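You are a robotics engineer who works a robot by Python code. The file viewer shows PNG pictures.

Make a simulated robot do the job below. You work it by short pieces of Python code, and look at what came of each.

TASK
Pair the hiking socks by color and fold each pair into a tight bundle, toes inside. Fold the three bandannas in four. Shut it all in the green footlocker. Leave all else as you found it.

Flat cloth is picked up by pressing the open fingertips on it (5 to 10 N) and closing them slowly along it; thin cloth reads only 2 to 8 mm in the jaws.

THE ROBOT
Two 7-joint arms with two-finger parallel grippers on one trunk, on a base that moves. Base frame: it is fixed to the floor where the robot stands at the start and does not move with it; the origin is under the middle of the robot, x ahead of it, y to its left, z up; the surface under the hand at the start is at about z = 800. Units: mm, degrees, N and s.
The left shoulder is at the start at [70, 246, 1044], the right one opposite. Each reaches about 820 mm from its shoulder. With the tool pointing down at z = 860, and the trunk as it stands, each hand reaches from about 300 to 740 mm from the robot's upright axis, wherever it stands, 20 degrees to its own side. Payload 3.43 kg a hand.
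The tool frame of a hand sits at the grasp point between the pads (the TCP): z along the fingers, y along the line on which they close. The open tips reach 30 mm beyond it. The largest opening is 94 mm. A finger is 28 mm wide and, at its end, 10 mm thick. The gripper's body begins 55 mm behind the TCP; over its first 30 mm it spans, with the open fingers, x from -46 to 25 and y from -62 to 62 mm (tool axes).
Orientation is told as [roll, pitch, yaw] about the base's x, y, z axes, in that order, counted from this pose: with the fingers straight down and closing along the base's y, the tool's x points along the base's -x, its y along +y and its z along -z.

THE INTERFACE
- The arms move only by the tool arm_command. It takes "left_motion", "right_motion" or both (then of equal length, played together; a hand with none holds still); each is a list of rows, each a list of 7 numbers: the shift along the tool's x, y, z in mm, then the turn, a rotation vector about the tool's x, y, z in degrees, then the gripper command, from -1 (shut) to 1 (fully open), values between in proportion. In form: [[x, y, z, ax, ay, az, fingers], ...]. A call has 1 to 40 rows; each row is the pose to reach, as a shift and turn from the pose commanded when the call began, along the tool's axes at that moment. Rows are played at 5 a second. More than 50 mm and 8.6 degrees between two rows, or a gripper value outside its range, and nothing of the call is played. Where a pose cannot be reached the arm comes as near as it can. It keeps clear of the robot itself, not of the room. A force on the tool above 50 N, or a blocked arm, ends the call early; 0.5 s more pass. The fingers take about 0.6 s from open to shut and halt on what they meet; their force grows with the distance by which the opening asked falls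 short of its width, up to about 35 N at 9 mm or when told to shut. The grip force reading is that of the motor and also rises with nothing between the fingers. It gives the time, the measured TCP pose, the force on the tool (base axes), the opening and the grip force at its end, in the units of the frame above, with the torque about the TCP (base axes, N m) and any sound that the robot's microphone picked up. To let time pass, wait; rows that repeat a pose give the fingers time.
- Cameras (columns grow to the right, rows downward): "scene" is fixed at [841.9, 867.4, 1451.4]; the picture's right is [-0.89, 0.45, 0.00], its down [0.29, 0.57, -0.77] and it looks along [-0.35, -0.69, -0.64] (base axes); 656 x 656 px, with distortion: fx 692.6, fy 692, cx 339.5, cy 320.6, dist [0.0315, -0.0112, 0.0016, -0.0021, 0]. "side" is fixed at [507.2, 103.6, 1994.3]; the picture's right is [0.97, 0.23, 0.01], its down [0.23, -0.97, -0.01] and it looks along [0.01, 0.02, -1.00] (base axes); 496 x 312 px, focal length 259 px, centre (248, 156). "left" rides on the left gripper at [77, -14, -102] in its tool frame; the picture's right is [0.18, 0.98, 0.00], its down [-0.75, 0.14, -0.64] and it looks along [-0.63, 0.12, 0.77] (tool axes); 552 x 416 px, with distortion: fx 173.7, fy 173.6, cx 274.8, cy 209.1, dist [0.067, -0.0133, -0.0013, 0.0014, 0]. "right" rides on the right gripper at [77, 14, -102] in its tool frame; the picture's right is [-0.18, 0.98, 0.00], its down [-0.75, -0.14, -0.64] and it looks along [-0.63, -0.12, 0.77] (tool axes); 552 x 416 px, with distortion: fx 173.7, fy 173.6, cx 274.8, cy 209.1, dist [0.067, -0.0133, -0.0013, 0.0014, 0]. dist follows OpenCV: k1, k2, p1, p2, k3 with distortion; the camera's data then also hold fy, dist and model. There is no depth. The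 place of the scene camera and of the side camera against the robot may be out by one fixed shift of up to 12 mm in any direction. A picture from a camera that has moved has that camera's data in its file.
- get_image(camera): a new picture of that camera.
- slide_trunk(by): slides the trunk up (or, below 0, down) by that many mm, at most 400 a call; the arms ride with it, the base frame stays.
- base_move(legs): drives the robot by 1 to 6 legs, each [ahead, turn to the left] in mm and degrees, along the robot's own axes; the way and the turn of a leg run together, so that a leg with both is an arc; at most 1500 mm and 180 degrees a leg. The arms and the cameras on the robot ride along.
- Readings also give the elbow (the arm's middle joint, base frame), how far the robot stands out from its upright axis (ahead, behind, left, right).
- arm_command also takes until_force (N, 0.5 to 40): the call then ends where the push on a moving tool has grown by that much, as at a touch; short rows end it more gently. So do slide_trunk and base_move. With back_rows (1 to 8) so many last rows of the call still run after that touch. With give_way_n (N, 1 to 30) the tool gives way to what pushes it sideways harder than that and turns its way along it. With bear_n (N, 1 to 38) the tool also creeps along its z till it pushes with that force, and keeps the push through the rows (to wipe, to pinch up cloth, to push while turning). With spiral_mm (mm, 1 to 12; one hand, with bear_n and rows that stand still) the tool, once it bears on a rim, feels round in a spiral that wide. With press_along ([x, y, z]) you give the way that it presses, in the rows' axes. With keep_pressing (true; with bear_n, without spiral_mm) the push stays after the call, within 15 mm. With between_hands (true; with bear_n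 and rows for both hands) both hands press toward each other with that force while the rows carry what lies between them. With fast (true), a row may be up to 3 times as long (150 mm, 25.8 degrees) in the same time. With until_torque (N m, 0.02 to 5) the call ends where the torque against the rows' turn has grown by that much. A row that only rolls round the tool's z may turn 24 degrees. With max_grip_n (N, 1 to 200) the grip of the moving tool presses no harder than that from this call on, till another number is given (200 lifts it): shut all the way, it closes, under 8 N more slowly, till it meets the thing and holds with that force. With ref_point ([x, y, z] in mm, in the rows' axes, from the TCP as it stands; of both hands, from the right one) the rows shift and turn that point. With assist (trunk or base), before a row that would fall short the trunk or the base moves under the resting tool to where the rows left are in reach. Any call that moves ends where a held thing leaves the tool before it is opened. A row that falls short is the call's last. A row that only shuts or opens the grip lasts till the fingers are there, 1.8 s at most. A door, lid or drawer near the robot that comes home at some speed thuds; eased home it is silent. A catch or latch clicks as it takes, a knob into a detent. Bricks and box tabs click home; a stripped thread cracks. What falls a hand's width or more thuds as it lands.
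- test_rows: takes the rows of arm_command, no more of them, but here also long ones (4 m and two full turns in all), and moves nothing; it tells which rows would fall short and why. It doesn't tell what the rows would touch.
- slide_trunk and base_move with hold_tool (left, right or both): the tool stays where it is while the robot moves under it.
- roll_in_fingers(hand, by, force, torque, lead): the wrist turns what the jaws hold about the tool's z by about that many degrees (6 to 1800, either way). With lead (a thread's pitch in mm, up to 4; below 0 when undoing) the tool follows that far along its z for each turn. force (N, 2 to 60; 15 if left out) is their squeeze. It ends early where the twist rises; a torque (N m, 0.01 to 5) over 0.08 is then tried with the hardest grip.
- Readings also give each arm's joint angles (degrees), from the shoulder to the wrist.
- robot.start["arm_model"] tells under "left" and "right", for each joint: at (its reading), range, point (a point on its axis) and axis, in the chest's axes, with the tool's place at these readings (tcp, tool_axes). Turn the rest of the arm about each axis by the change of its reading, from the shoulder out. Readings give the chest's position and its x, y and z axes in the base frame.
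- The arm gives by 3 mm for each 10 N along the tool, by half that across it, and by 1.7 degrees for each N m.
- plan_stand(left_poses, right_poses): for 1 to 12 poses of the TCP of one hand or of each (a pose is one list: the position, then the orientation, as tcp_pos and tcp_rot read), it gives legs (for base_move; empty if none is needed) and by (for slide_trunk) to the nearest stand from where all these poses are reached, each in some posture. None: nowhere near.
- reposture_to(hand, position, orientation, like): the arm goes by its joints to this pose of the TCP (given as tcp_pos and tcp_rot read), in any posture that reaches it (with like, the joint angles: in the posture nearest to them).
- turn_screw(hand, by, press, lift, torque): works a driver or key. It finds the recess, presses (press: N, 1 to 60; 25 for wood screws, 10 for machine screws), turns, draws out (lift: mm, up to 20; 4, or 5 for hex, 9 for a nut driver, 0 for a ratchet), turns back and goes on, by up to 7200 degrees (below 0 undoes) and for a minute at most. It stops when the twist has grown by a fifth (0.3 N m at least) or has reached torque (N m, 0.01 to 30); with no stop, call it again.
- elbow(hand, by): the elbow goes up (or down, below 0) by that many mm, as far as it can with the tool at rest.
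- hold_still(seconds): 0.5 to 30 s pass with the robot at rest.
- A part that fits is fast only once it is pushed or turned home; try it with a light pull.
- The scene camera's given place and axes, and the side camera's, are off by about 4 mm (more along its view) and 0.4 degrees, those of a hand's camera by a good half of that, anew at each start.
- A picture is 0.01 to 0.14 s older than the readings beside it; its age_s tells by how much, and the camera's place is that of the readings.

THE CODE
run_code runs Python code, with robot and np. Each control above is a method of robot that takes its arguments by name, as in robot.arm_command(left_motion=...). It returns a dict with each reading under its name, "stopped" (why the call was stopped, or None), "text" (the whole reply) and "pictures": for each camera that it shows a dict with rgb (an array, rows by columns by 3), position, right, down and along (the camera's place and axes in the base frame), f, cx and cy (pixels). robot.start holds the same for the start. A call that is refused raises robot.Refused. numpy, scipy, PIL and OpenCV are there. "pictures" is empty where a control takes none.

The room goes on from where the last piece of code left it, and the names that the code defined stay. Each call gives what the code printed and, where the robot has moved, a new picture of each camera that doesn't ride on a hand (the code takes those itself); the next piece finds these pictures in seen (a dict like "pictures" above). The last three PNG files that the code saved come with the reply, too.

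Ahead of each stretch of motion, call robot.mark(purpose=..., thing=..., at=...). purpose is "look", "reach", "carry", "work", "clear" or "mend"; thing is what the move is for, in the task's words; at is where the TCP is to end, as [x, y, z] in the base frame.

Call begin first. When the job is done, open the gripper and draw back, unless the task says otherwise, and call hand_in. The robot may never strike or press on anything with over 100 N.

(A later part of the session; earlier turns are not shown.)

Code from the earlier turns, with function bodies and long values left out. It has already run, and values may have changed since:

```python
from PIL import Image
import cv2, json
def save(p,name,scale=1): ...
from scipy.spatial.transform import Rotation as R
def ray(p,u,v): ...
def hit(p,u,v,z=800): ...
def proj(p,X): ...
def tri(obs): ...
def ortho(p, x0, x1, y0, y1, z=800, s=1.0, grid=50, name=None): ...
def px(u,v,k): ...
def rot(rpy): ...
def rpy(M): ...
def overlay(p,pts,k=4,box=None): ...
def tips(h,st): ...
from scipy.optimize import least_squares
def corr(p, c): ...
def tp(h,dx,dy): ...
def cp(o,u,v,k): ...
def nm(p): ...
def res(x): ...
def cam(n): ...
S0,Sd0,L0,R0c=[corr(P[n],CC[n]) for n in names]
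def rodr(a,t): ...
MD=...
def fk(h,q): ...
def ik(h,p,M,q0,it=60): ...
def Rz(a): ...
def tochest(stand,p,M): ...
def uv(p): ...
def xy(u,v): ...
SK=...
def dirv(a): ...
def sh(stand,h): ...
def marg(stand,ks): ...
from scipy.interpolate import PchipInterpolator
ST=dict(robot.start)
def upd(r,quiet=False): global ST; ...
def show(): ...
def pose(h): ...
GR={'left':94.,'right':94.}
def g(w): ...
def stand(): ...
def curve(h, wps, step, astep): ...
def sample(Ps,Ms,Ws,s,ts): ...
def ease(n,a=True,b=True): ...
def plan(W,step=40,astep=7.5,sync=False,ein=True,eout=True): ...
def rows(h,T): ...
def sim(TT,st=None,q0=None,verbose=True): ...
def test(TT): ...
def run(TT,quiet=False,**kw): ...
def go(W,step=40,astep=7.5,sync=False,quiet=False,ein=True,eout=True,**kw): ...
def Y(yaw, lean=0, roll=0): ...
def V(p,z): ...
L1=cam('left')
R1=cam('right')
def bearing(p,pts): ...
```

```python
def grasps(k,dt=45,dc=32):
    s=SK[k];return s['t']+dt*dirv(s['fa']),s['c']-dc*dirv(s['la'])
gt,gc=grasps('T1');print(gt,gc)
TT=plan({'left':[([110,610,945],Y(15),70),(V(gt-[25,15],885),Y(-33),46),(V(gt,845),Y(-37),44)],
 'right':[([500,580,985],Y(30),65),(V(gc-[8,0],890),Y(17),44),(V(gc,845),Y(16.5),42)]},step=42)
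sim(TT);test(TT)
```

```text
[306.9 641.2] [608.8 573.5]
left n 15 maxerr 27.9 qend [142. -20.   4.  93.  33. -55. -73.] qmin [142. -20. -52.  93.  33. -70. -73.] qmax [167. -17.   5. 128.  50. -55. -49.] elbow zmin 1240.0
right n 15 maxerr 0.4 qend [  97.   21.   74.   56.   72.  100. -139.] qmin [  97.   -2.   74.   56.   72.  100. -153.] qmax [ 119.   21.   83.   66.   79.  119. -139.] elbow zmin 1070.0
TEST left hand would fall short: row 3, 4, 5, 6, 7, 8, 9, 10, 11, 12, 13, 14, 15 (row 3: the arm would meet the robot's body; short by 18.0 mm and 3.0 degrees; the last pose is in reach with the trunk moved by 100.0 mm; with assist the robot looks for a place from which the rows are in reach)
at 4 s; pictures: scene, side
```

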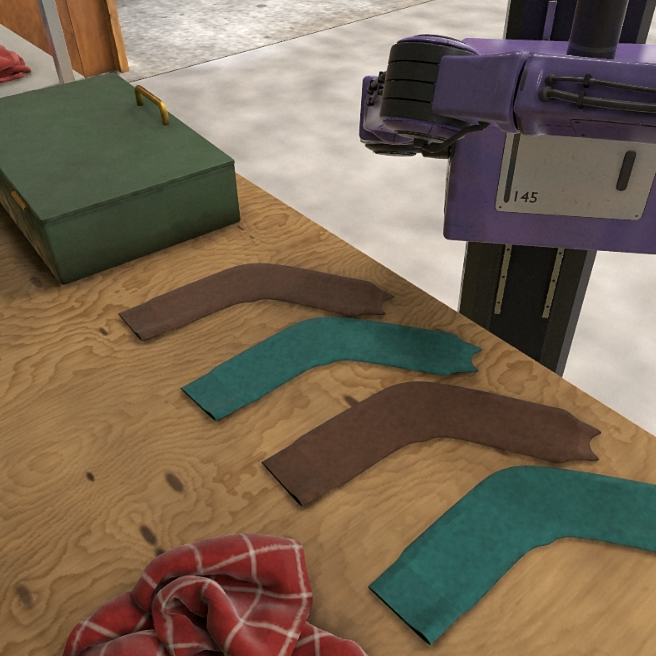

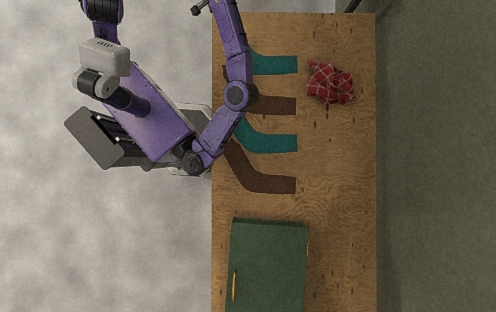

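```python
def swivel(h,q):
    _,_,ps,_=fk(h,q);s,e,w=ps[1],ps[3],ps[5];n=(w-s)/np.linalg.norm(w-s)
    up=np.array([0,0,1.])-n*n[2];up/=np.linalg.norm(up);out=np.cross(up,n)*(1 if h=='left' else -1)
    d=e-s;return np.degrees(np.arctan2(d@out,d@up))
def iks(h,p,M,sw,q0):
    def f(q):
        pp,MM,_,_=fk(h,q);return np.r_[pp-p,200*R.from_matrix(MM@M.T).as_rotvec(),(swivel(h,q)-sw)*0.5]
    rg=MD[h]['rg'];s=least_squares(f,np.clip(q0,rg[:,0]+1.1,rg[:,1]-1.1),bounds=(rg[:,0]+1,rg[:,1]-1));return s.x,np.linalg.norm(s.fun[:6])
print(swivel('left',ST['left_joint angles']),swivel('right',ST['right_joint angles']))
pts={'mid':([130,600,900],Y(10)),'T1':(V(gt,845),Y(-37)),'T2':(V(grasps('T2')[0],845),Y(-41)),'B2':(V(grasps('B2')[0],845),Y(-46)),'B1':(V(grasps('B1')[0],845),Y(-46))}
for k,(p,M) in pts.items():
    for sw in (0,30,55):
        o=[]
        for q0 in ([120,10,50,80,-30,-80,-50],[120,10,50,80,80,100,-120]):
            q,e=iks('left',*tochest(stand(),p,M),sw,np.array(q0,float));o.append((q.round(0),round(e,1)))
        print(k,sw,o)
for mid in ([[-60,690,890],[110,640,880]],[[-30,720,900],[130,640,890]]):
    TT=plan({'left':[(mid[0],Y(45),80),(mid[1],Y(15),70),(V(gt-[25,15],875),Y(-33),46),(V(gt,845),Y(-37),44)],
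     'right':[([500,580,985],Y(30),65),(V(gc-[8,0],890),Y(17),44),(V(gc,845),Y(16.5),42)]},step=42)
    sim(TT);test(TT)
```

```text
-26.87847166506519 66.80600457269314
mid 0 [(array([169.,   1.,   2., 129.,  10., -48., -29.]), np.float64(4.0)), (array([ 163.,   37.,   19.,  138.,   95.,   58., -171.]), np.float64(52.7))]
mid 30 [(array([167.,  28.,  11., 129., -25., -58.,   5.]), np.float64(0.0)), (array([ 162.,   41.,   21.,  138.,   92.,   62., -171.]), np.float64(52.1))]
mid 55 [(array([157.,  51.,  25., 129., -40., -78.,  27.]), np.float64(0.0)), (array([ 160.,   44.,   23.,  138.,   89.,   66., -171.]), np.float64(52.1))]
T1 0 [(array([141., -10.,  12.,  93.,  14., -54., -62.]), np.float64(0.0)), (array([ 146.,   -4.,   16.,  119.,   90.,    7., -171.]), np.float64(100.9))]
T1 30 [(array([132.,  11.,  31.,  93., -22., -62., -34.]), np.float64(0.0)), (array([ 146.,   -2.,   18.,  119.,   88.,   10., -171.]), np.float64(101.0))]
T1 55 [(array([119.,  26.,  52.,  93., -41., -78., -17.]), np.float64(0.0)), (array([ 145.,    0.,   19.,  119.,   86.,   12., -171.]), np.float64(101.2))]
T2 0 [(array([143., -22.,  60.,  99., -15., -55.,   0.]), np.float64(3.1)), (array([ 131.,  -14.,   68.,  110.,   96.,   55., -171.]), np.float64(51.6))]
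T2 30 [(array([136., -20.,  63.,  98., -24., -60.,   8.]), np.float64(0.0)), (array([ 128.,  -13.,   69.,  110.,   92.,   58., -171.]), np.float64(51.0))]
T2 55 [(array([117., -12.,  72.,  98., -43., -77.,  26.]), np.float64(0.0)), (array([ 125.,  -11.,   70.,  110.,   89.,   61., -171.]), np.float64(51.0))]
B2 0 [(array([102., -22.,  84.,  94., -57., -79.,  36.]), np.float64(61.2)), (array([ 112.,  -22.,   81.,  100.,   81.,   66., -171.]), np.float64(74.7))]
B2 30 [(array([ 97., -22.,  86.,  93., -60., -85.,  39.]), np.float64(59.6)), (array([ 110.,  -22.,   82.,  100.,   78.,   69., -171.]), np.float64(74.3))]
B2 55 [(array([ 92., -22.,  87.,  93., -63., -89.,  41.]), np.float64(58.6)), (array([ 108.,  -22.,   82.,  100.,   76.,   71., -171.]), np.float64(74.1))]
B1 0 [(array([151., -20.,  31., 104.,  13., -49., -52.]), np.float64(0.0)), (array([ 145.,   -5.,   41.,  124.,   92.,   25., -171.]), np.float64(85.5))]
B1 30 [(array([135.,  -0.,  45., 104., -26., -58., -20.]), np.float64(0.0)), (array([ 143.,   -3.,   42.,  124.,   89.,   28., -171.]), np.float64(85.4))]
B1 55 [(array([119.,  12.,  61., 104., -44., -76.,  -1.]), np.float64(0.0)), (array([ 142.,   -1.,   43.,  124.,   87.,   30., -171.]), np.float64(85.6))]
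left n 16 maxerr 0.5 qend [142. -20.   4.  93.  33. -55. -73.] qmin [142. -20. -53.  93.  33. -66. -73.] qmax [160. -10.   5. 127.  53. -52. -51.] elbow zmin 1240.0
right n 16 maxerr 0.3 qend [  97.   21.   74.   56.   72.  100. -139.] qmin [  97.   -2.   74.   56.   72.  100. -153.] qmax [ 119.   21.   83.   66.   79.  119. -139.] elbow zmin 1070.0
TEST every row is in reach
left n 16 maxerr 0.5 qend [142. -20.   4.  93.  33. -55. -73.] qmin [142. -20. -52.  93.  33. -68. -73.] qmax [161. -10.   5. 124.  54. -54. -49.] elbow zmin 1240.0
right n 16 maxerr 0.3 qend [  97.   21.   74.   56.   72.  100. -139.] qmin [  97.   -2.   74.   56.   72.  100. -153.] qmax [ 119.   21.   83.   66.   79.  119. -139.] elbow zmin 1070.0
TEST every row is in reach
at 4 s; pictures: scene, side
```

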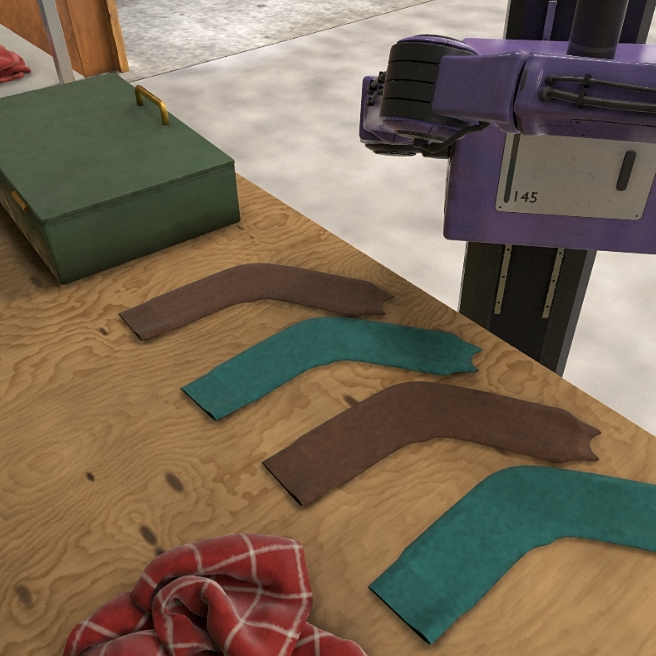

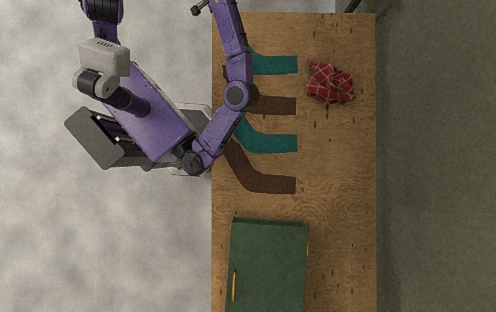

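```python
TT=plan({'left':[([-55,685,895],Y(45),80),([110,635,882],Y(15),70),(V(gt-[25,15],872),Y(-33),46),(V(gt,845),Y(-37),44)],
     'right':[([500,580,985],Y(30),65),(V(gc-[8,0],890),Y(17),44),(V(gc,845),Y(16.5),42)]},step=42)
t=test(TT)
if 'every row' in t['text']:
    robot.mark(purpose='reach',thing='teal hiking sock',at=[*gt,832])
    run(TT)
    L1=cam('left');R1=cam('right');save(L1,'a.png',2);save(R1,'b.png',2)
```

```text
TEST every row is in reach
t 8.3 stopped: None base [102.8, 144.0, 55.0] chest [100.9, 142.4, 1044.8]
  left [306.3, 639.7, 845.7] [0.1, 0.1, -37.0] F [-0.4, -0.2, 0.0] w 42.8 gf 0.1 q [140.9, -10.9, 11.4, 93.5, 15.7, -53.7, -62.9] el [106.0, 471.0, 1246.0]
  right [608.5, 572.5, 846.0] [0.0, 0.1, 16.4] F [0.3, -0.1, 0.0] w 42.8 gf 0.1 q [97.3, 20.9, 73.6, 55.6, 73.1, 99.4, -139.3] el [566.0, 241.0, 1072.0]
  > left joints allow a turn about the tool's z of: [170.0, -20.0]
  > right joints allow a turn about the tool's z of: [320.0, -30.0]
at 8 s; pictures: scene, side, a.png, b.png
```

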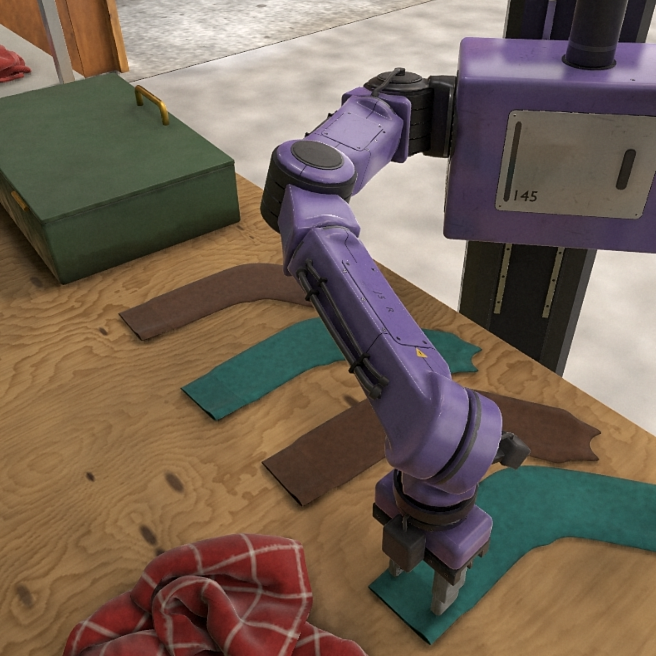

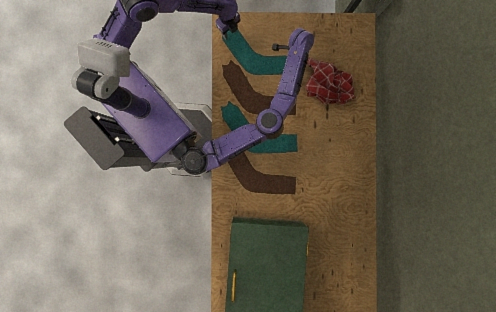

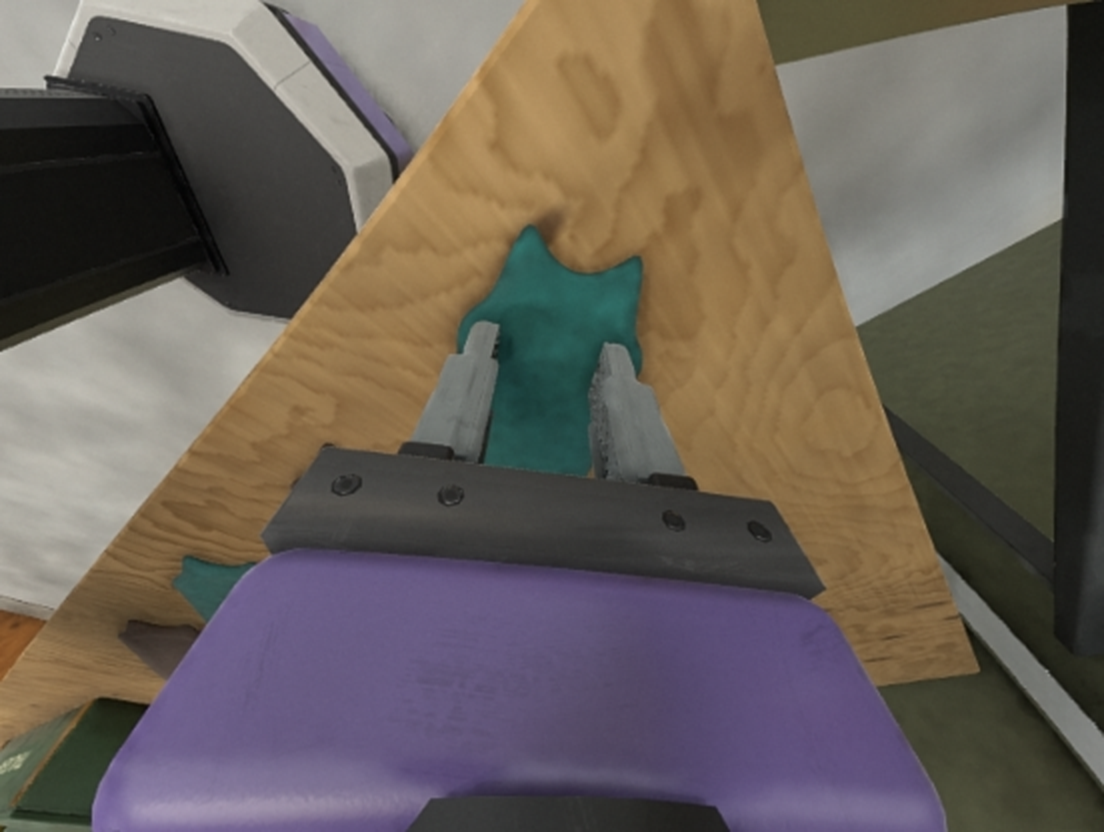

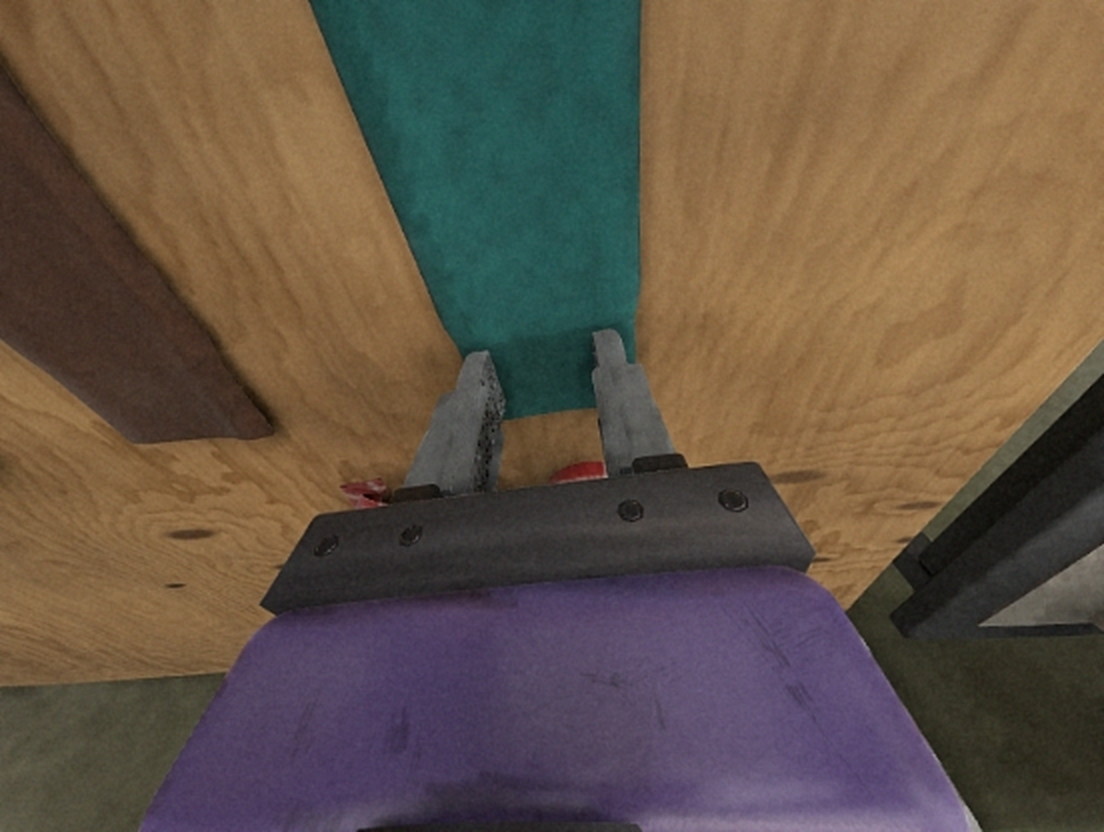

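```python
def bear(hs,n=7,k=1,**kw):
    return upd(robot.arm_command(**{h+'_motion':[[0,0,0,0,0,0,g(GR[h])]]*k for h in hs},bear_n=n,**kw))
def close(hs,n=7,k=6,to=0,**kw):
    W={h:np.linspace(GR[h],to,k+1)[1:] for h in hs}
    r=robot.arm_command(**{h+'_motion':[[0,0,0,0,0,0,g(w)] for w in W[h]] for h in hs},**({'bear_n':n} if n else {}),**kw)
    for h in hs: GR[h]=to
    return upd(r)
robot.mark(purpose='reach',thing='teal hiking sock',at=[*gt,831])
r=bear(['left','right'],7)
```

```text
t 8.9 stopped: None base [102.8, 144.0, 55.0] chest [101.1, 142.6, 1044.8]
  left [306.7, 639.9, 843.2] [0.1, 0.0, -37.0] F [-0.1, 0.1, 0.3] w 42.8 gf 0.1 q [140.5, -11.0, 11.3, 93.4, 15.6, -53.4, -63.0] el [106.0, 472.0, 1245.0]
  right [608.5, 572.6, 842.6] [0.0, 0.1, 16.3] F [0.3, 0.0, 0.1] w 42.8 gf 0.0 q [97.0, 20.9, 73.6, 55.6, 73.1, 99.0, -139.0] el [566.0, 241.0, 1071.0]
  > left joints allow a turn about the tool's z of: [170.0, -20.0]
  > right joints allow a turn about the tool's z of: [320.0, -30.0]
at 9 s; pictures: scene, side
```

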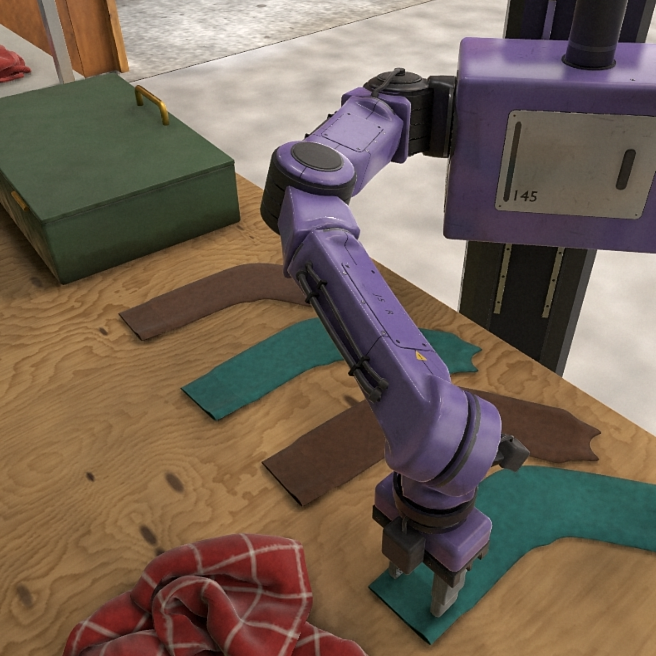

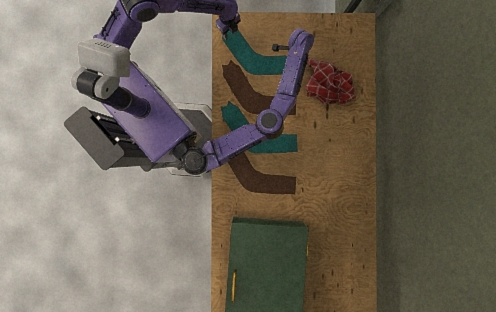

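```python
r=bear(['left','right'],7,k=7)
```

```text
t 10.7 stopped: None base [102.8, 144.0, 55.0] chest [100.0, 141.2, 1044.9]
  left [306.6, 639.7, 832.8] [0.4, 0.1, -37.0] F [-0.3, 0.7, 7.5] w 42.8 gf 0.0 q [139.0, -11.2, 11.1, 93.1, 14.9, -51.7, -63.4] el [110.0, 475.0, 1239.0]
  right [608.0, 572.2, 832.0] [0.2, -0.1, 16.3] F [1.6, 0.4, 6.7] w 41.8 gf 0.1 q [95.8, 20.7, 73.6, 55.3, 73.0, 97.6, -138.4] el [566.0, 243.0, 1065.0]
  > left joints allow a turn about the tool's z of: [170.0, -20.0]
  > right joints allow a turn about the tool's z of: [320.0, -30.0]
at 11 s; pictures: scene, side
```

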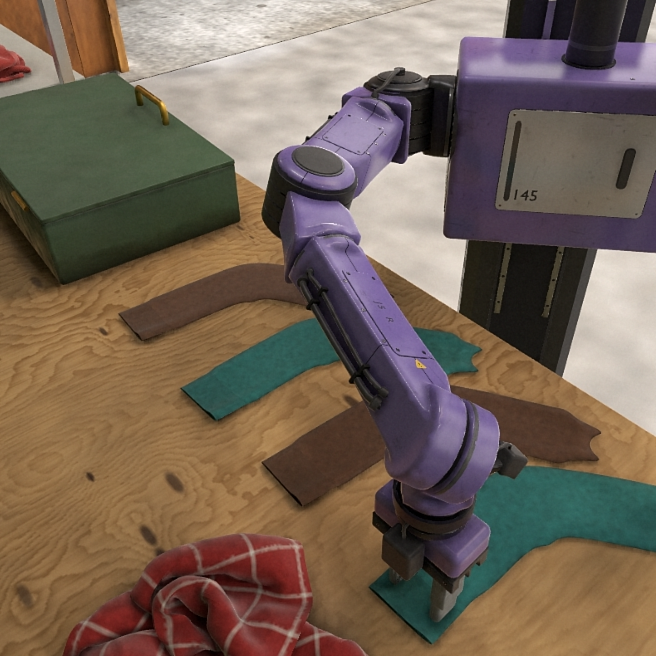

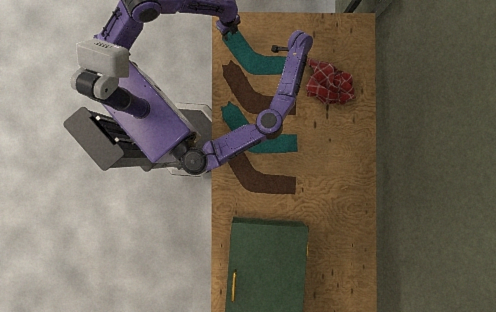

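```python
r=close(['left','right'],7,k=6)
def hands(names=('left','right'),k=2,crop=(120,60,432,260)):
    ims=[]
    for n in names:
        p=cam(n);globals()['L1' if n=='left' else 'R1']=p
        ims.append(cv2.resize(p['rgb'][crop[1]:crop[3],crop[0]:crop[2]],None,fx=k,fy=k,interpolation=cv2.INTER_CUBIC))
    Image.fromarray(np.hstack(ims)).save('h.png')
hands()
```

```text
t 12.9 stopped: None base [102.8, 144.0, 55.0] chest [99.9, 141.2, 1044.9]
  left [306.5, 639.8, 832.8] [0.4, -0.2, -37.1] F [-0.3, 0.4, 7.8] w 3.2 gf 29.3 q [139.0, -10.9, 11.2, 93.2, 14.9, -51.5, -63.6] el [109.0, 476.0, 1240.0]
  right [607.9, 571.5, 832.1] [0.2, 0.0, 16.6] F [1.1, 0.8, 6.7] w 3.6 gf 29.7 q [95.8, 21.0, 73.6, 55.7, 73.1, 97.5, -138.6] el [567.0, 241.0, 1065.0]
  > left joints allow a turn about the tool's z of: [170.0, -20.0]
  > right joints allow a turn about the tool's z of: [320.0, -30.0]
at 13 s; pictures: scene, side, h.png
```

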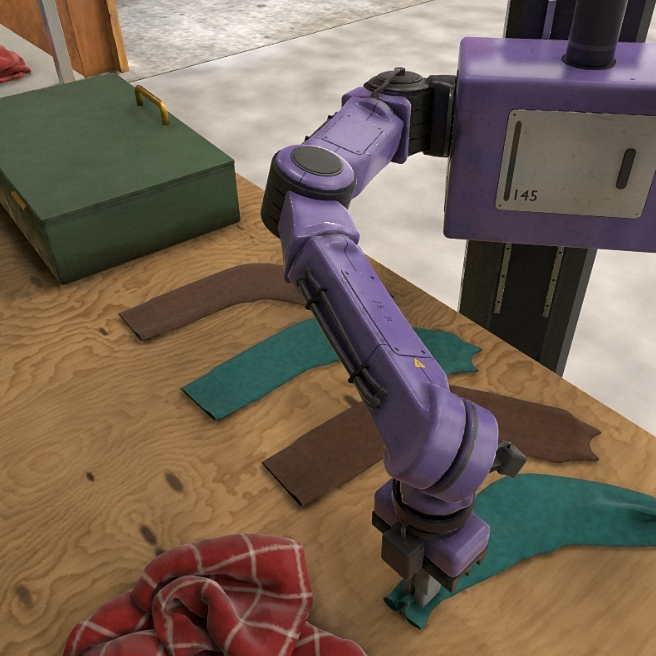

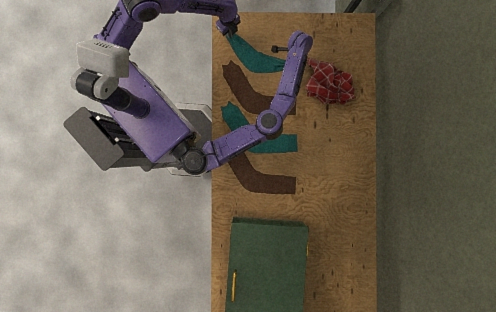

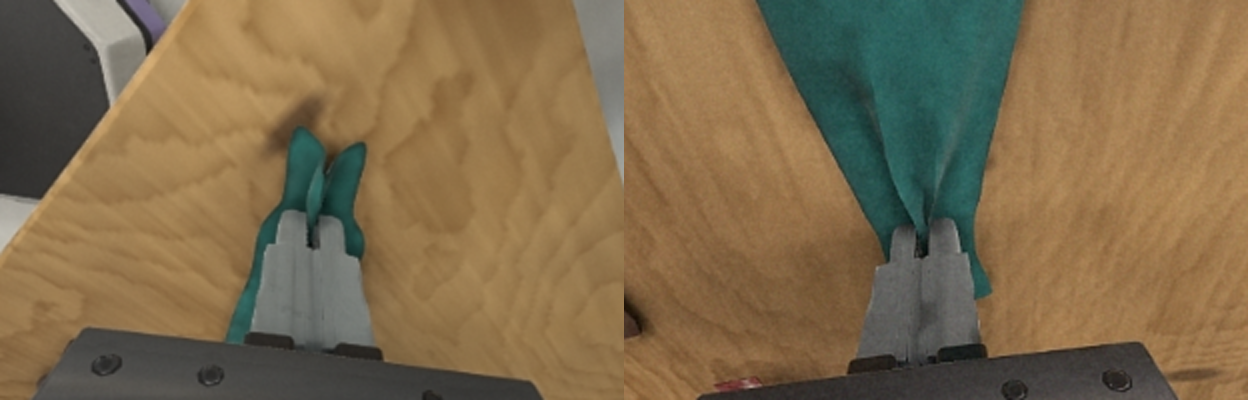

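```python
x0_,y0_,h0_,z0_=stand()
g2t,g2c=grasps('T2');print(g2t,g2c,np.linalg.norm(g2t-g2c),np.linalg.norm(gt-gc))
nrm=dirv(-14+90)
for hd in (30,25,20):
    st=(x0_,y0_,hd,z0_);print('hd',hd)
    for h,k,p,M in [('left','T2o',V(g2t-110*nrm,945),Y(-38)),('left','T2',V(g2t,835),Y(-38)),('left','B2',V(grasps('B2')[0],835),Y(-46)),('left','B1',V(grasps('B1')[0],835),Y(-46)),
       ('right','T2o',V(g2c-110*nrm,945),Y(16)),('right','B2',V(grasps('B2')[1],835),Y(11)),('right','B1',V(grasps('B1')[1],835),Y(11))]:
        q,e=iks(h,*tochest(st,p,M),45,np.array(ST[h+'_joint angles']));print('  ',h,k,tochest(st,p,M)[0].round(0),q.round(0),round(e,1))
```

```text
[393.2 296.3] [693.2 219.7] 309.6995906371719 309.38913069390856
hd 30
   left T2o [ 255.  -91. -100.] [136.   1.  78. 113. -26. -79.  52.] 0.0
   left T2 [ 332.  -12. -210.] [129.   8.  58. 119. -45. -62.  39.] 0.0
   left B2 [ 290. -176. -210.] [123. -20.  68.  92. -36. -70.  39.] 0.0
   left B1 [ 388.  167. -210.] [142.  34.  33. 128. -49. -60.   4.] 0.0
   right T2o [ 477. -308. -100.] [ 157.   41.   18.  107.  109.   80. -163.] 0.0
   right B2 [ 491. -411. -210.] [ 146.   49.    9.   99.  105.   68. -165.] 0.0
   right B1 [ 596.  -63. -210.] [ 112.    6.   47.   65.  107.   80. -142.] 0.0
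hd 25
   left T2o [ 262.  -69. -100.] [136.   6.  77. 117. -26. -78.  56.] 0.0
   left T2 [ 331.   17. -210.] [131.  13.  55. 124. -47. -61.  42.] 0.0
   left B2 [ 304. -150. -210.] [124. -15.  66.  97. -37. -69.  43.] 0.0
   left B1 [ 372.  200. -210.] [148.  39.  25. 133. -50. -59.   5.] 0.0
   right T2o [ 502. -265. -100.] [ 149.   37.   27.  102.  109.   82. -164.] 0.0
   right B2 [ 525. -366. -210.] [ 137.   44.   20.   94.  106.   70. -166.] 0.0
   right B1 [ 599.  -11. -210.] [ 109.   -2.   49.   56.  107.   83. -147.] 0.0
hd 20
   left T2o [ 267.  -46. -100.] [138.  10.  75. 120. -27. -78.  59.] 0.0
   left T2 [ 329.   45. -210.] [133.  18.  52. 128. -49. -60.  45.] 0.0
   left B2 [ 316. -123. -210.] [124. -10.  65. 101. -39. -67.  46.] 0.0
   left B1 [ 353.  232. -210.] [156.  42.  16. 137. -52. -58.   6.] 0.0
   right T2o [ 523. -220. -100.] [ 142.   32.   35.   96.  109.   83. -165.] 0.0
   right B2 [ 555. -319. -210.] [ 129.   38.   28.   88.  106.   71. -168.] 0.0
   right B1 [ 598.   42. -210.] [ 105.  -11.   50.   43.  107.   88. -154.] 0.0
at 13 s; pictures: none, as the robot has not moved
```

```python
robot.mark(purpose='carry',thing='teal hiking sock',at=[*g2t,838])
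pl,_=pose('left');pr,_=pose('right')
TT=plan({'left':[(V(pl[:2]-12*nrm,885),None,0),(V(pl[:2]-110*nrm,972),Y(-32),0)],
         'right':[(V(pr[:2]-8*nrm,885),None,0),(V(pr[:2]-70*nrm+[-3,0],972),Y(23),0)]},step=30,sync=True)
print(np.linalg.norm(TT['left'][0]-TT['right'][0],axis=1))
t=test(TT)
if 'every row' in t['text']:
    run(TT)
    if not ST['stopped']:
        upd(robot.base_move(legs=[[0,-28]]));hands(crop=(0,0,552,416),k=1.3)
```

```text
[309.1 309.1 309.2 309.1 309.  309.  309.3 309.5]
TEST every row is in reach
t 15.1 stopped: None base [102.8, 144.0, 55.0] chest [101.1, 142.6, 1044.2]
  left [280.6, 533.6, 968.4] [-0.3, 0.1, -32.0] F [0.2, 0.4, 0.2] w 3.2 gf 29.1 q [167.0, -4.2, 25.7, 110.1, 15.9, -66.5, -41.4] el [20.0, 396.0, 1319.0]
  right [588.2, 504.4, 968.2] [0.0, 0.2, 22.9] F [0.9, 0.9, -1.1] w 3.6 gf 29.7 q [114.4, 34.4, 72.5, 78.0, 74.1, 111.3, -143.6] el [593.0, 169.0, 1141.0]
  > left joints allow a turn about the tool's z of: [230.0, -220.0]
  > right joints allow a turn about the tool's z of: [350.0, -30.0]
t 17.1 stopped: None base [100.0, 142.5, 28.1] chest [100.9, 142.6, 1044.2]
  left [436.9, 411.4, 968.4] [-0.2, 0.2, -58.8] F [0.1, -0.1, -0.2] w 3.2 gf 28.5 q [167.0, -4.2, 25.7, 110.0, 15.8, -66.5, -41.5] el [143.0, 405.0, 1319.0]
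  right [698.7, 248.1, 967.9] [-0.1, -0.1, -4.0] F [-0.2, -0.3, 0.0] w 3.6 gf 29.4 q [114.4, 34.3, 72.5, 78.1, 73.9, 111.1, -143.1] el [553.0, -54.0, 1141.1]
at 17 s; pictures: scene, side, h.png
```

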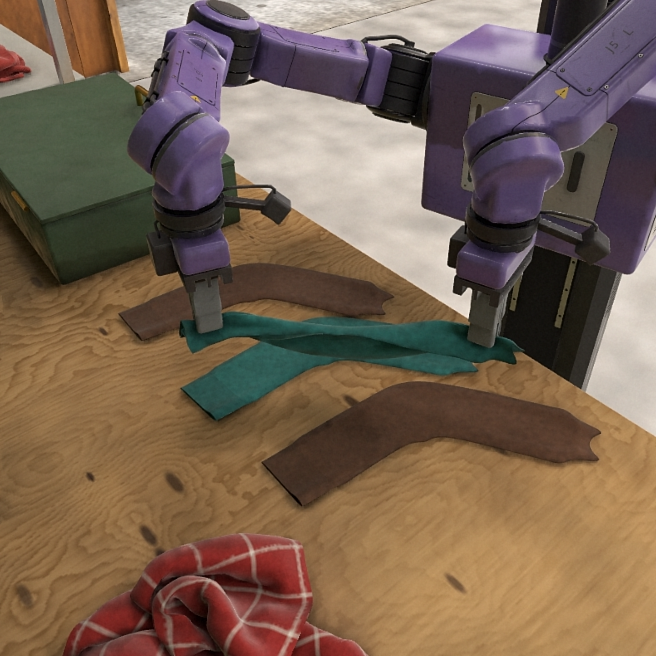

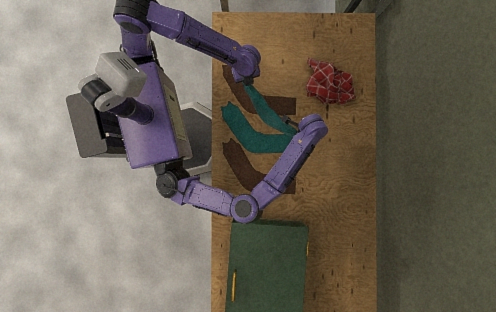

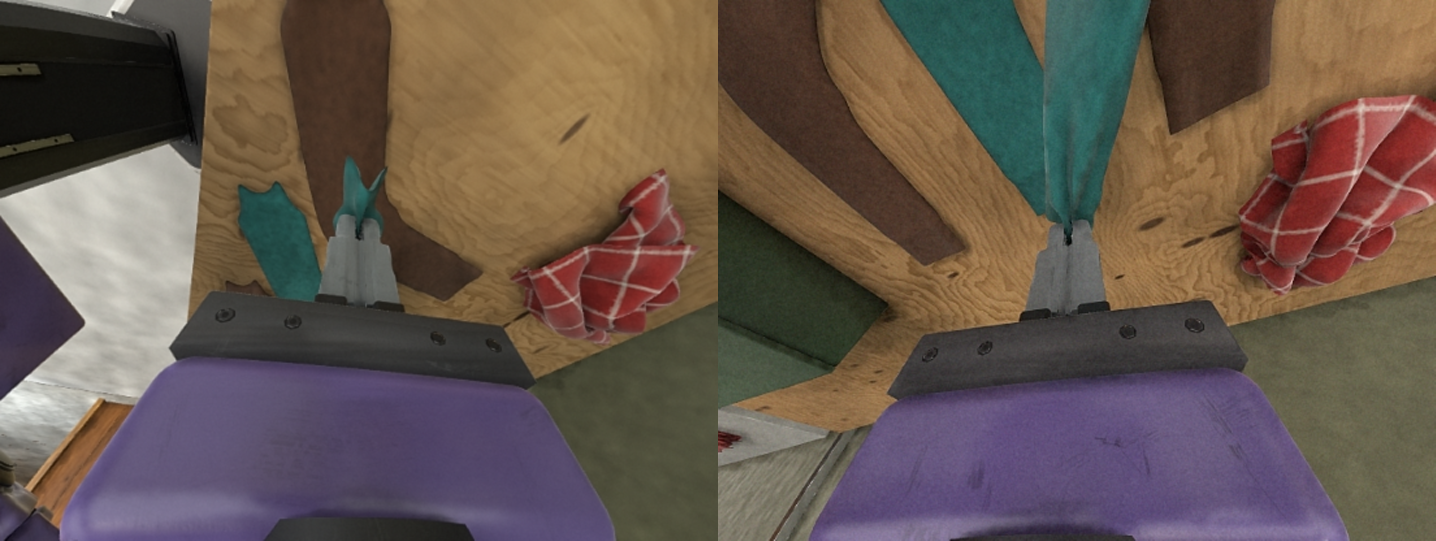

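```python
def zoom(p,box,k=4,name='a.png'):
    im=Image.fromarray(p['rgb'][box[1]:box[3],box[0]:box[2]]);im=im.resize((im.width*k,im.height*k),Image.LANCZOS)
    if name: im.save(name)
    return np.array(im)
S1=cam('scene');D1=cam('side')
zoom(S1,(160,260,540,440),4);zoom(D1,(200,50,340,200),7,'b.png')
pl,_=pose('left');pr,_=pose('right');m=(pl+pr)/2
for z in (940,900,880,860,840): print(z,(np.array(proj(S1,V(m,z)))-[160,260])*4)
```

```text
940 [736.  276.4]
900 [736.1 381.8]
880 [736.2 432. ]
860 [736.2 480.7]
840 [736.3 527.9]
at 18 s; pictures: a.png, b.png
```

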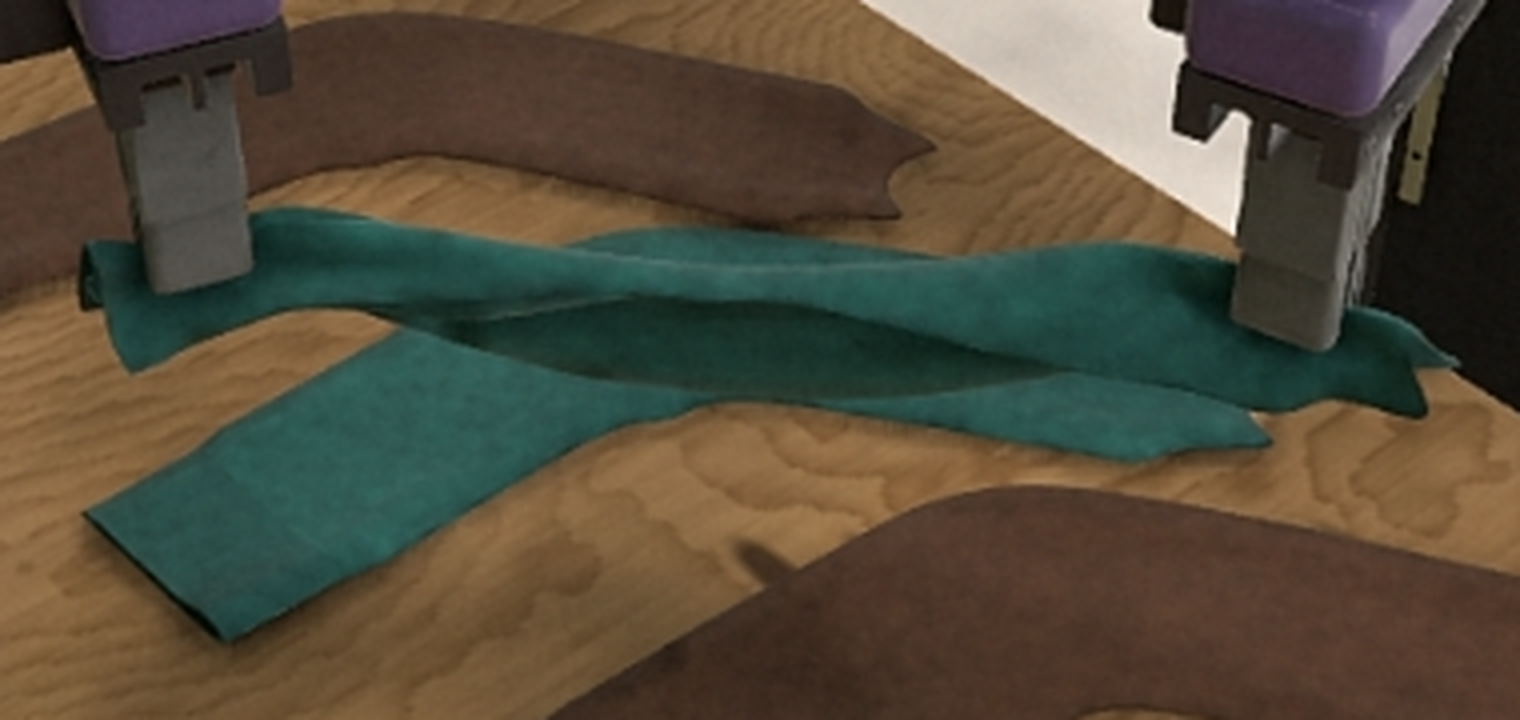

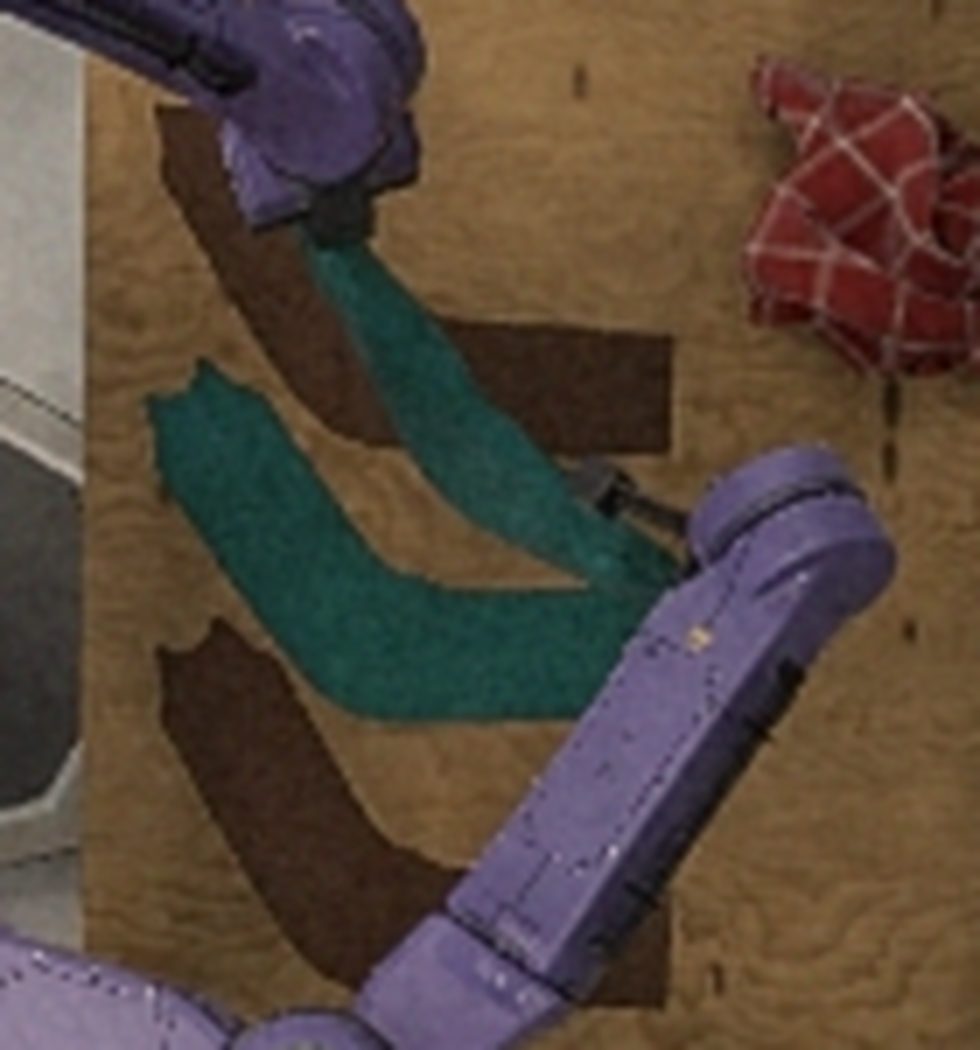

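```python
def lay(gt,gc,yl,yr,nrm,offs=((-95,945),(-98,912),(-68,882),(-28,856),(0,838))):
    return {'left':[(V(gt+o*nrm,z),Y(yl),0) for o,z in offs],'right':[(V(gc+o*nrm,z),Y(yr),0) for o,z in offs]}
W=lay(g2t,g2c,-38.3,15.2,nrm)
pl,_=pose('left');pr,_=pose('right')
ml=(pl+W['left'][0][0])/2;mr=(pr+W['right'][0][0])/2;d=mr-ml;d*=(309.4/np.linalg.norm(d)-1)/2
W['left'].insert(0,(ml-d+[0,0,8],Y(-48),0));W['right'].insert(0,(mr+d+[0,0,8],Y(6),0))
TT=plan(W,step=24,sync=True)
print(np.linalg.norm(TT['left'][0]-TT['right'][0],axis=1))
t=test(TT)
if 'every row' in t['text']:
    run(TT);hands()
```

```text
[308.6 308.8 309.  309.2 309.3 309.4 309.3 309.3 309.5 309.7 309.7 309.7 309.7 309.7 309.7 309.7 309.7 309.7]
TEST every row is in reach
t 22.2 stopped: None base [100.0, 142.5, 28.2] chest [100.9, 142.2, 1044.7]
  left [393.0, 296.2, 838.4] [-0.1, -0.2, -38.6] F [0.6, -0.8, 0.8] w 3.2 gf 28.5 q [146.6, -2.6, 46.9, 121.3, -25.0, -44.9, 17.6] el [218.0, 445.0, 1274.0]
  right [693.1, 219.5, 838.2] [-0.1, 0.0, 15.2] F [0.7, -1.1, 1.0] w 3.6 gf 29.8 q [103.4, 41.6, 69.1, 88.3, 72.3, 94.1, -151.5] el [563.0, -84.0, 1089.0]
  > left joints allow a turn about the tool's z of: [270.0, -80.0]
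  > right joints allow a turn about the tool's z of: [360.0, -20.0]
at 22 s; pictures: scene, side, h.png
```

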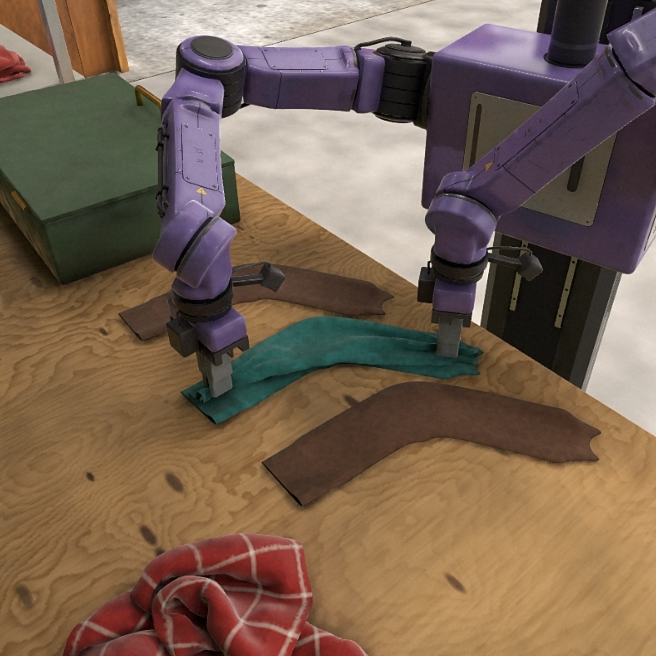

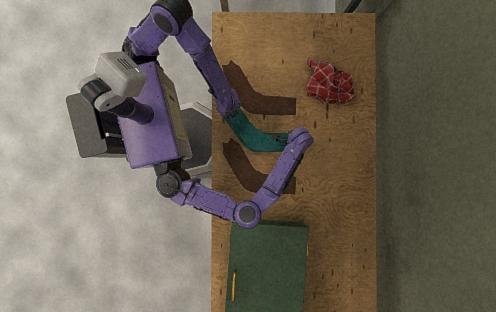

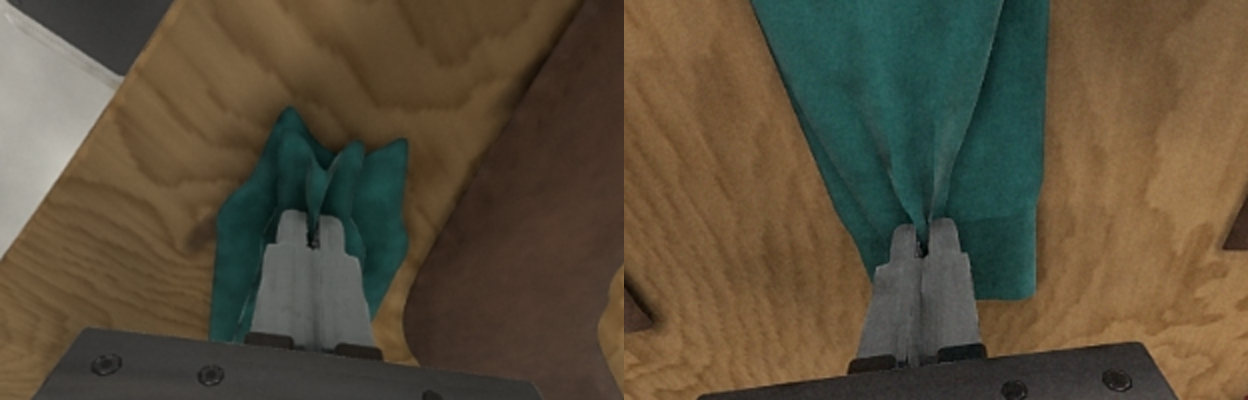

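```python
robot.mark(purpose='clear',thing='teal hiking sock',at=[*g2t,870])
a=g2t-3*dirv(-41)+1*dirv(49);b=g2c+2*dirv(106)+1*dirv(16)
go({'left':[(V(a,835),None,0)],'right':[(V(b,834.5),None,0)]},quiet=True,ein=False,eout=False)
def opn(hs,to=44,k=5,**kw):
    W={h:np.linspace(max(GR[h],ST[h+'_grip_width']),to,k+1)[1:] for h in hs}
    r=robot.arm_command(**{h+'_motion':[[0,0,0,0,0,0,g(w)] for w in W[h]] for h in hs},**kw)
    for h in hs: GR[h]=to
    return upd(r)
opn(['left','right'],44,4)
b2t,b2c=grasps('B2')
TT=plan({'left':[(V(a,862),None,44),(V((a+b2t)/2,880),Y(-42),44),(V(b2t+[-2,8],858),Y(-46),44),(V(b2t,839),Y(-46),44)],
 'right':[(V(b,862),None,44),(V((b+b2c)/2,880),Y(13),44),(V(b2c+[-2,8],858),Y(11),44),(V(b2c,839),Y(11),42)]},step=32,sync=True)
t=test(TT)
if 'every row' in t['text']:
    robot.mark(purpose='reach',thing='brown hiking sock',at=[*b2t,832])
    run(TT);hands()
```

```text
t 25.1 stopped: None base [100.0, 142.5, 28.2] chest [100.8, 142.3, 1044.7]
  left [391.1, 299.0, 835.6] [-0.1, -0.3, -38.1] F [0.0, -0.2, 1.6] w 43.6 gf 0.0 q [146.7, -2.7, 46.3, 121.9, -25.4, -43.9, 17.7] el [217.0, 444.0, 1274.0]
  right [692.9, 222.6, 837.2] [-0.1, 0.0, 15.3] F [0.4, -0.1, 0.4] w 44.3 gf 0.1 q [103.3, 41.0, 69.1, 87.8, 72.4, 93.9, -151.4] el [564.0, -81.0, 1089.0]
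  > left joints allow a turn about the tool's z of: [270.0, -80.0]
  > right joints allow a turn about the tool's z of: [360.0, -20.0]
TEST every row is in reach
t 28.6 stopped: None base [100.0, 142.5, 28.2] chest [100.9, 142.3, 1044.2]
  left [438.7, 133.3, 837.4] [-0.2, 0.3, -46.2] F [0.3, 0.1, 0.3] w 43.9 gf 0.1 q [115.2, -15.3, 72.4, 93.6, -42.6, -78.2, 47.3] el [315.0, 419.0, 1152.0]
  right [731.3, 30.0, 835.5] [0.1, 0.0, 10.8] F [1.0, 0.1, 0.1] w 41.4 gf 0.1 q [112.1, 69.8, 60.4, 97.2, 67.2, 96.4, -167.0] el [509.0, -217.0, 1077.0]
  > left joints allow a turn about the tool's z of: [260.0, -40.0]
  > right joints allow a turn about the tool's z of: [340.0, 0.0]
at 29 s; pictures: scene, side, h.png
```

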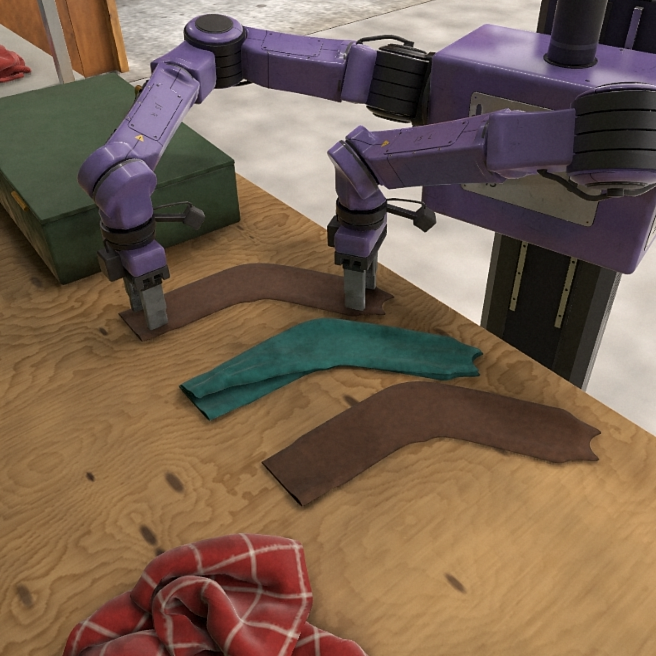

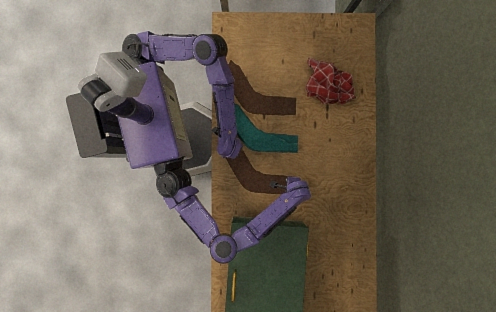

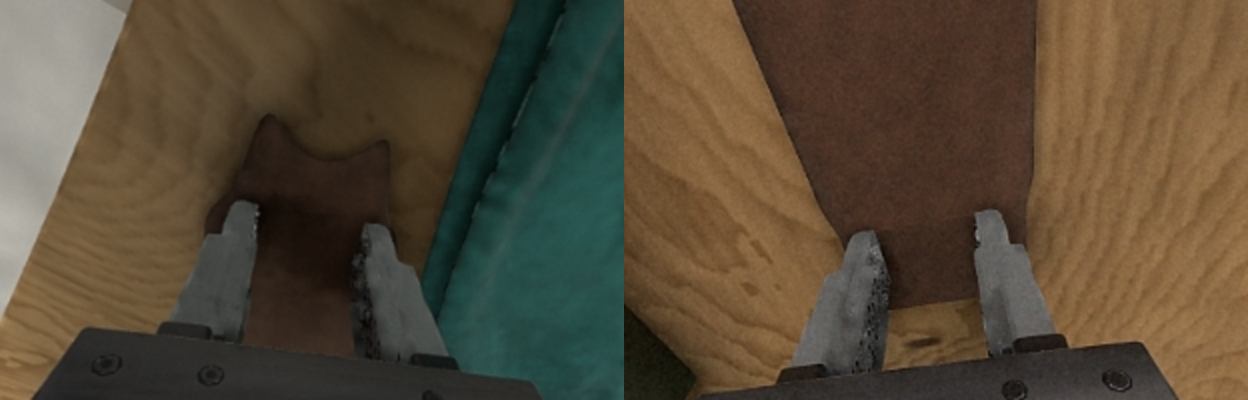

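```python
r=bear(['left','right'],7,k=4)
if min(ST['left_wrist_force'][2],ST['right_wrist_force'][2])>4.5:
    r=close(['left','right'],7,k=6);hands()
```

```text
t 29.8 stopped: None base [100.0, 142.5, 28.2] chest [99.5, 142.3, 1044.5]
  left [438.0, 133.2, 832.3] [-0.1, 0.1, -46.2] F [0.7, 0.5, 7.3] w 43.9 gf 0.0 q [114.8, -15.6, 71.7, 93.6, -43.4, -77.3, 47.1] el [316.0, 418.0, 1150.0]
  right [731.3, 30.1, 832.0] [0.1, -0.3, 10.9] F [0.7, -2.2, 7.6] w 41.4 gf 0.1 q [111.5, 69.7, 60.3, 97.0, 67.4, 95.4, -166.7] el [510.0, -216.0, 1077.0]
  > left joints allow a turn about the tool's z of: [260.0, -40.0]
  > right joints allow a turn about the tool's z of: [340.0, 0.0]
t 32.4 stopped: None base [100.0, 142.5, 28.2] chest [99.8, 142.5, 1044.3]
  left [437.6, 133.3, 832.4] [-0.1, -0.2, -46.0] F [0.4, 0.9, 7.8] w 3.6 gf 31.6 q [115.1, -15.5, 71.7, 93.9, -43.5, -76.8, 47.3] el [316.0, 418.0, 1151.0]
  right [731.1, 31.0, 832.3] [0.2, 0.0, 11.1] F [0.4, 0.8, 6.0] w 3.2 gf 30.2 q [111.7, 69.6, 60.2, 96.9, 67.7, 95.6, -167.1] el [510.0, -216.0, 1077.0]
  > left joints allow a turn about the tool's z of: [260.0, -40.0]
  > right joints allow a turn about the tool's z of: [340.0, 0.0]
at 33 s; pictures: scene, side, h.png
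```

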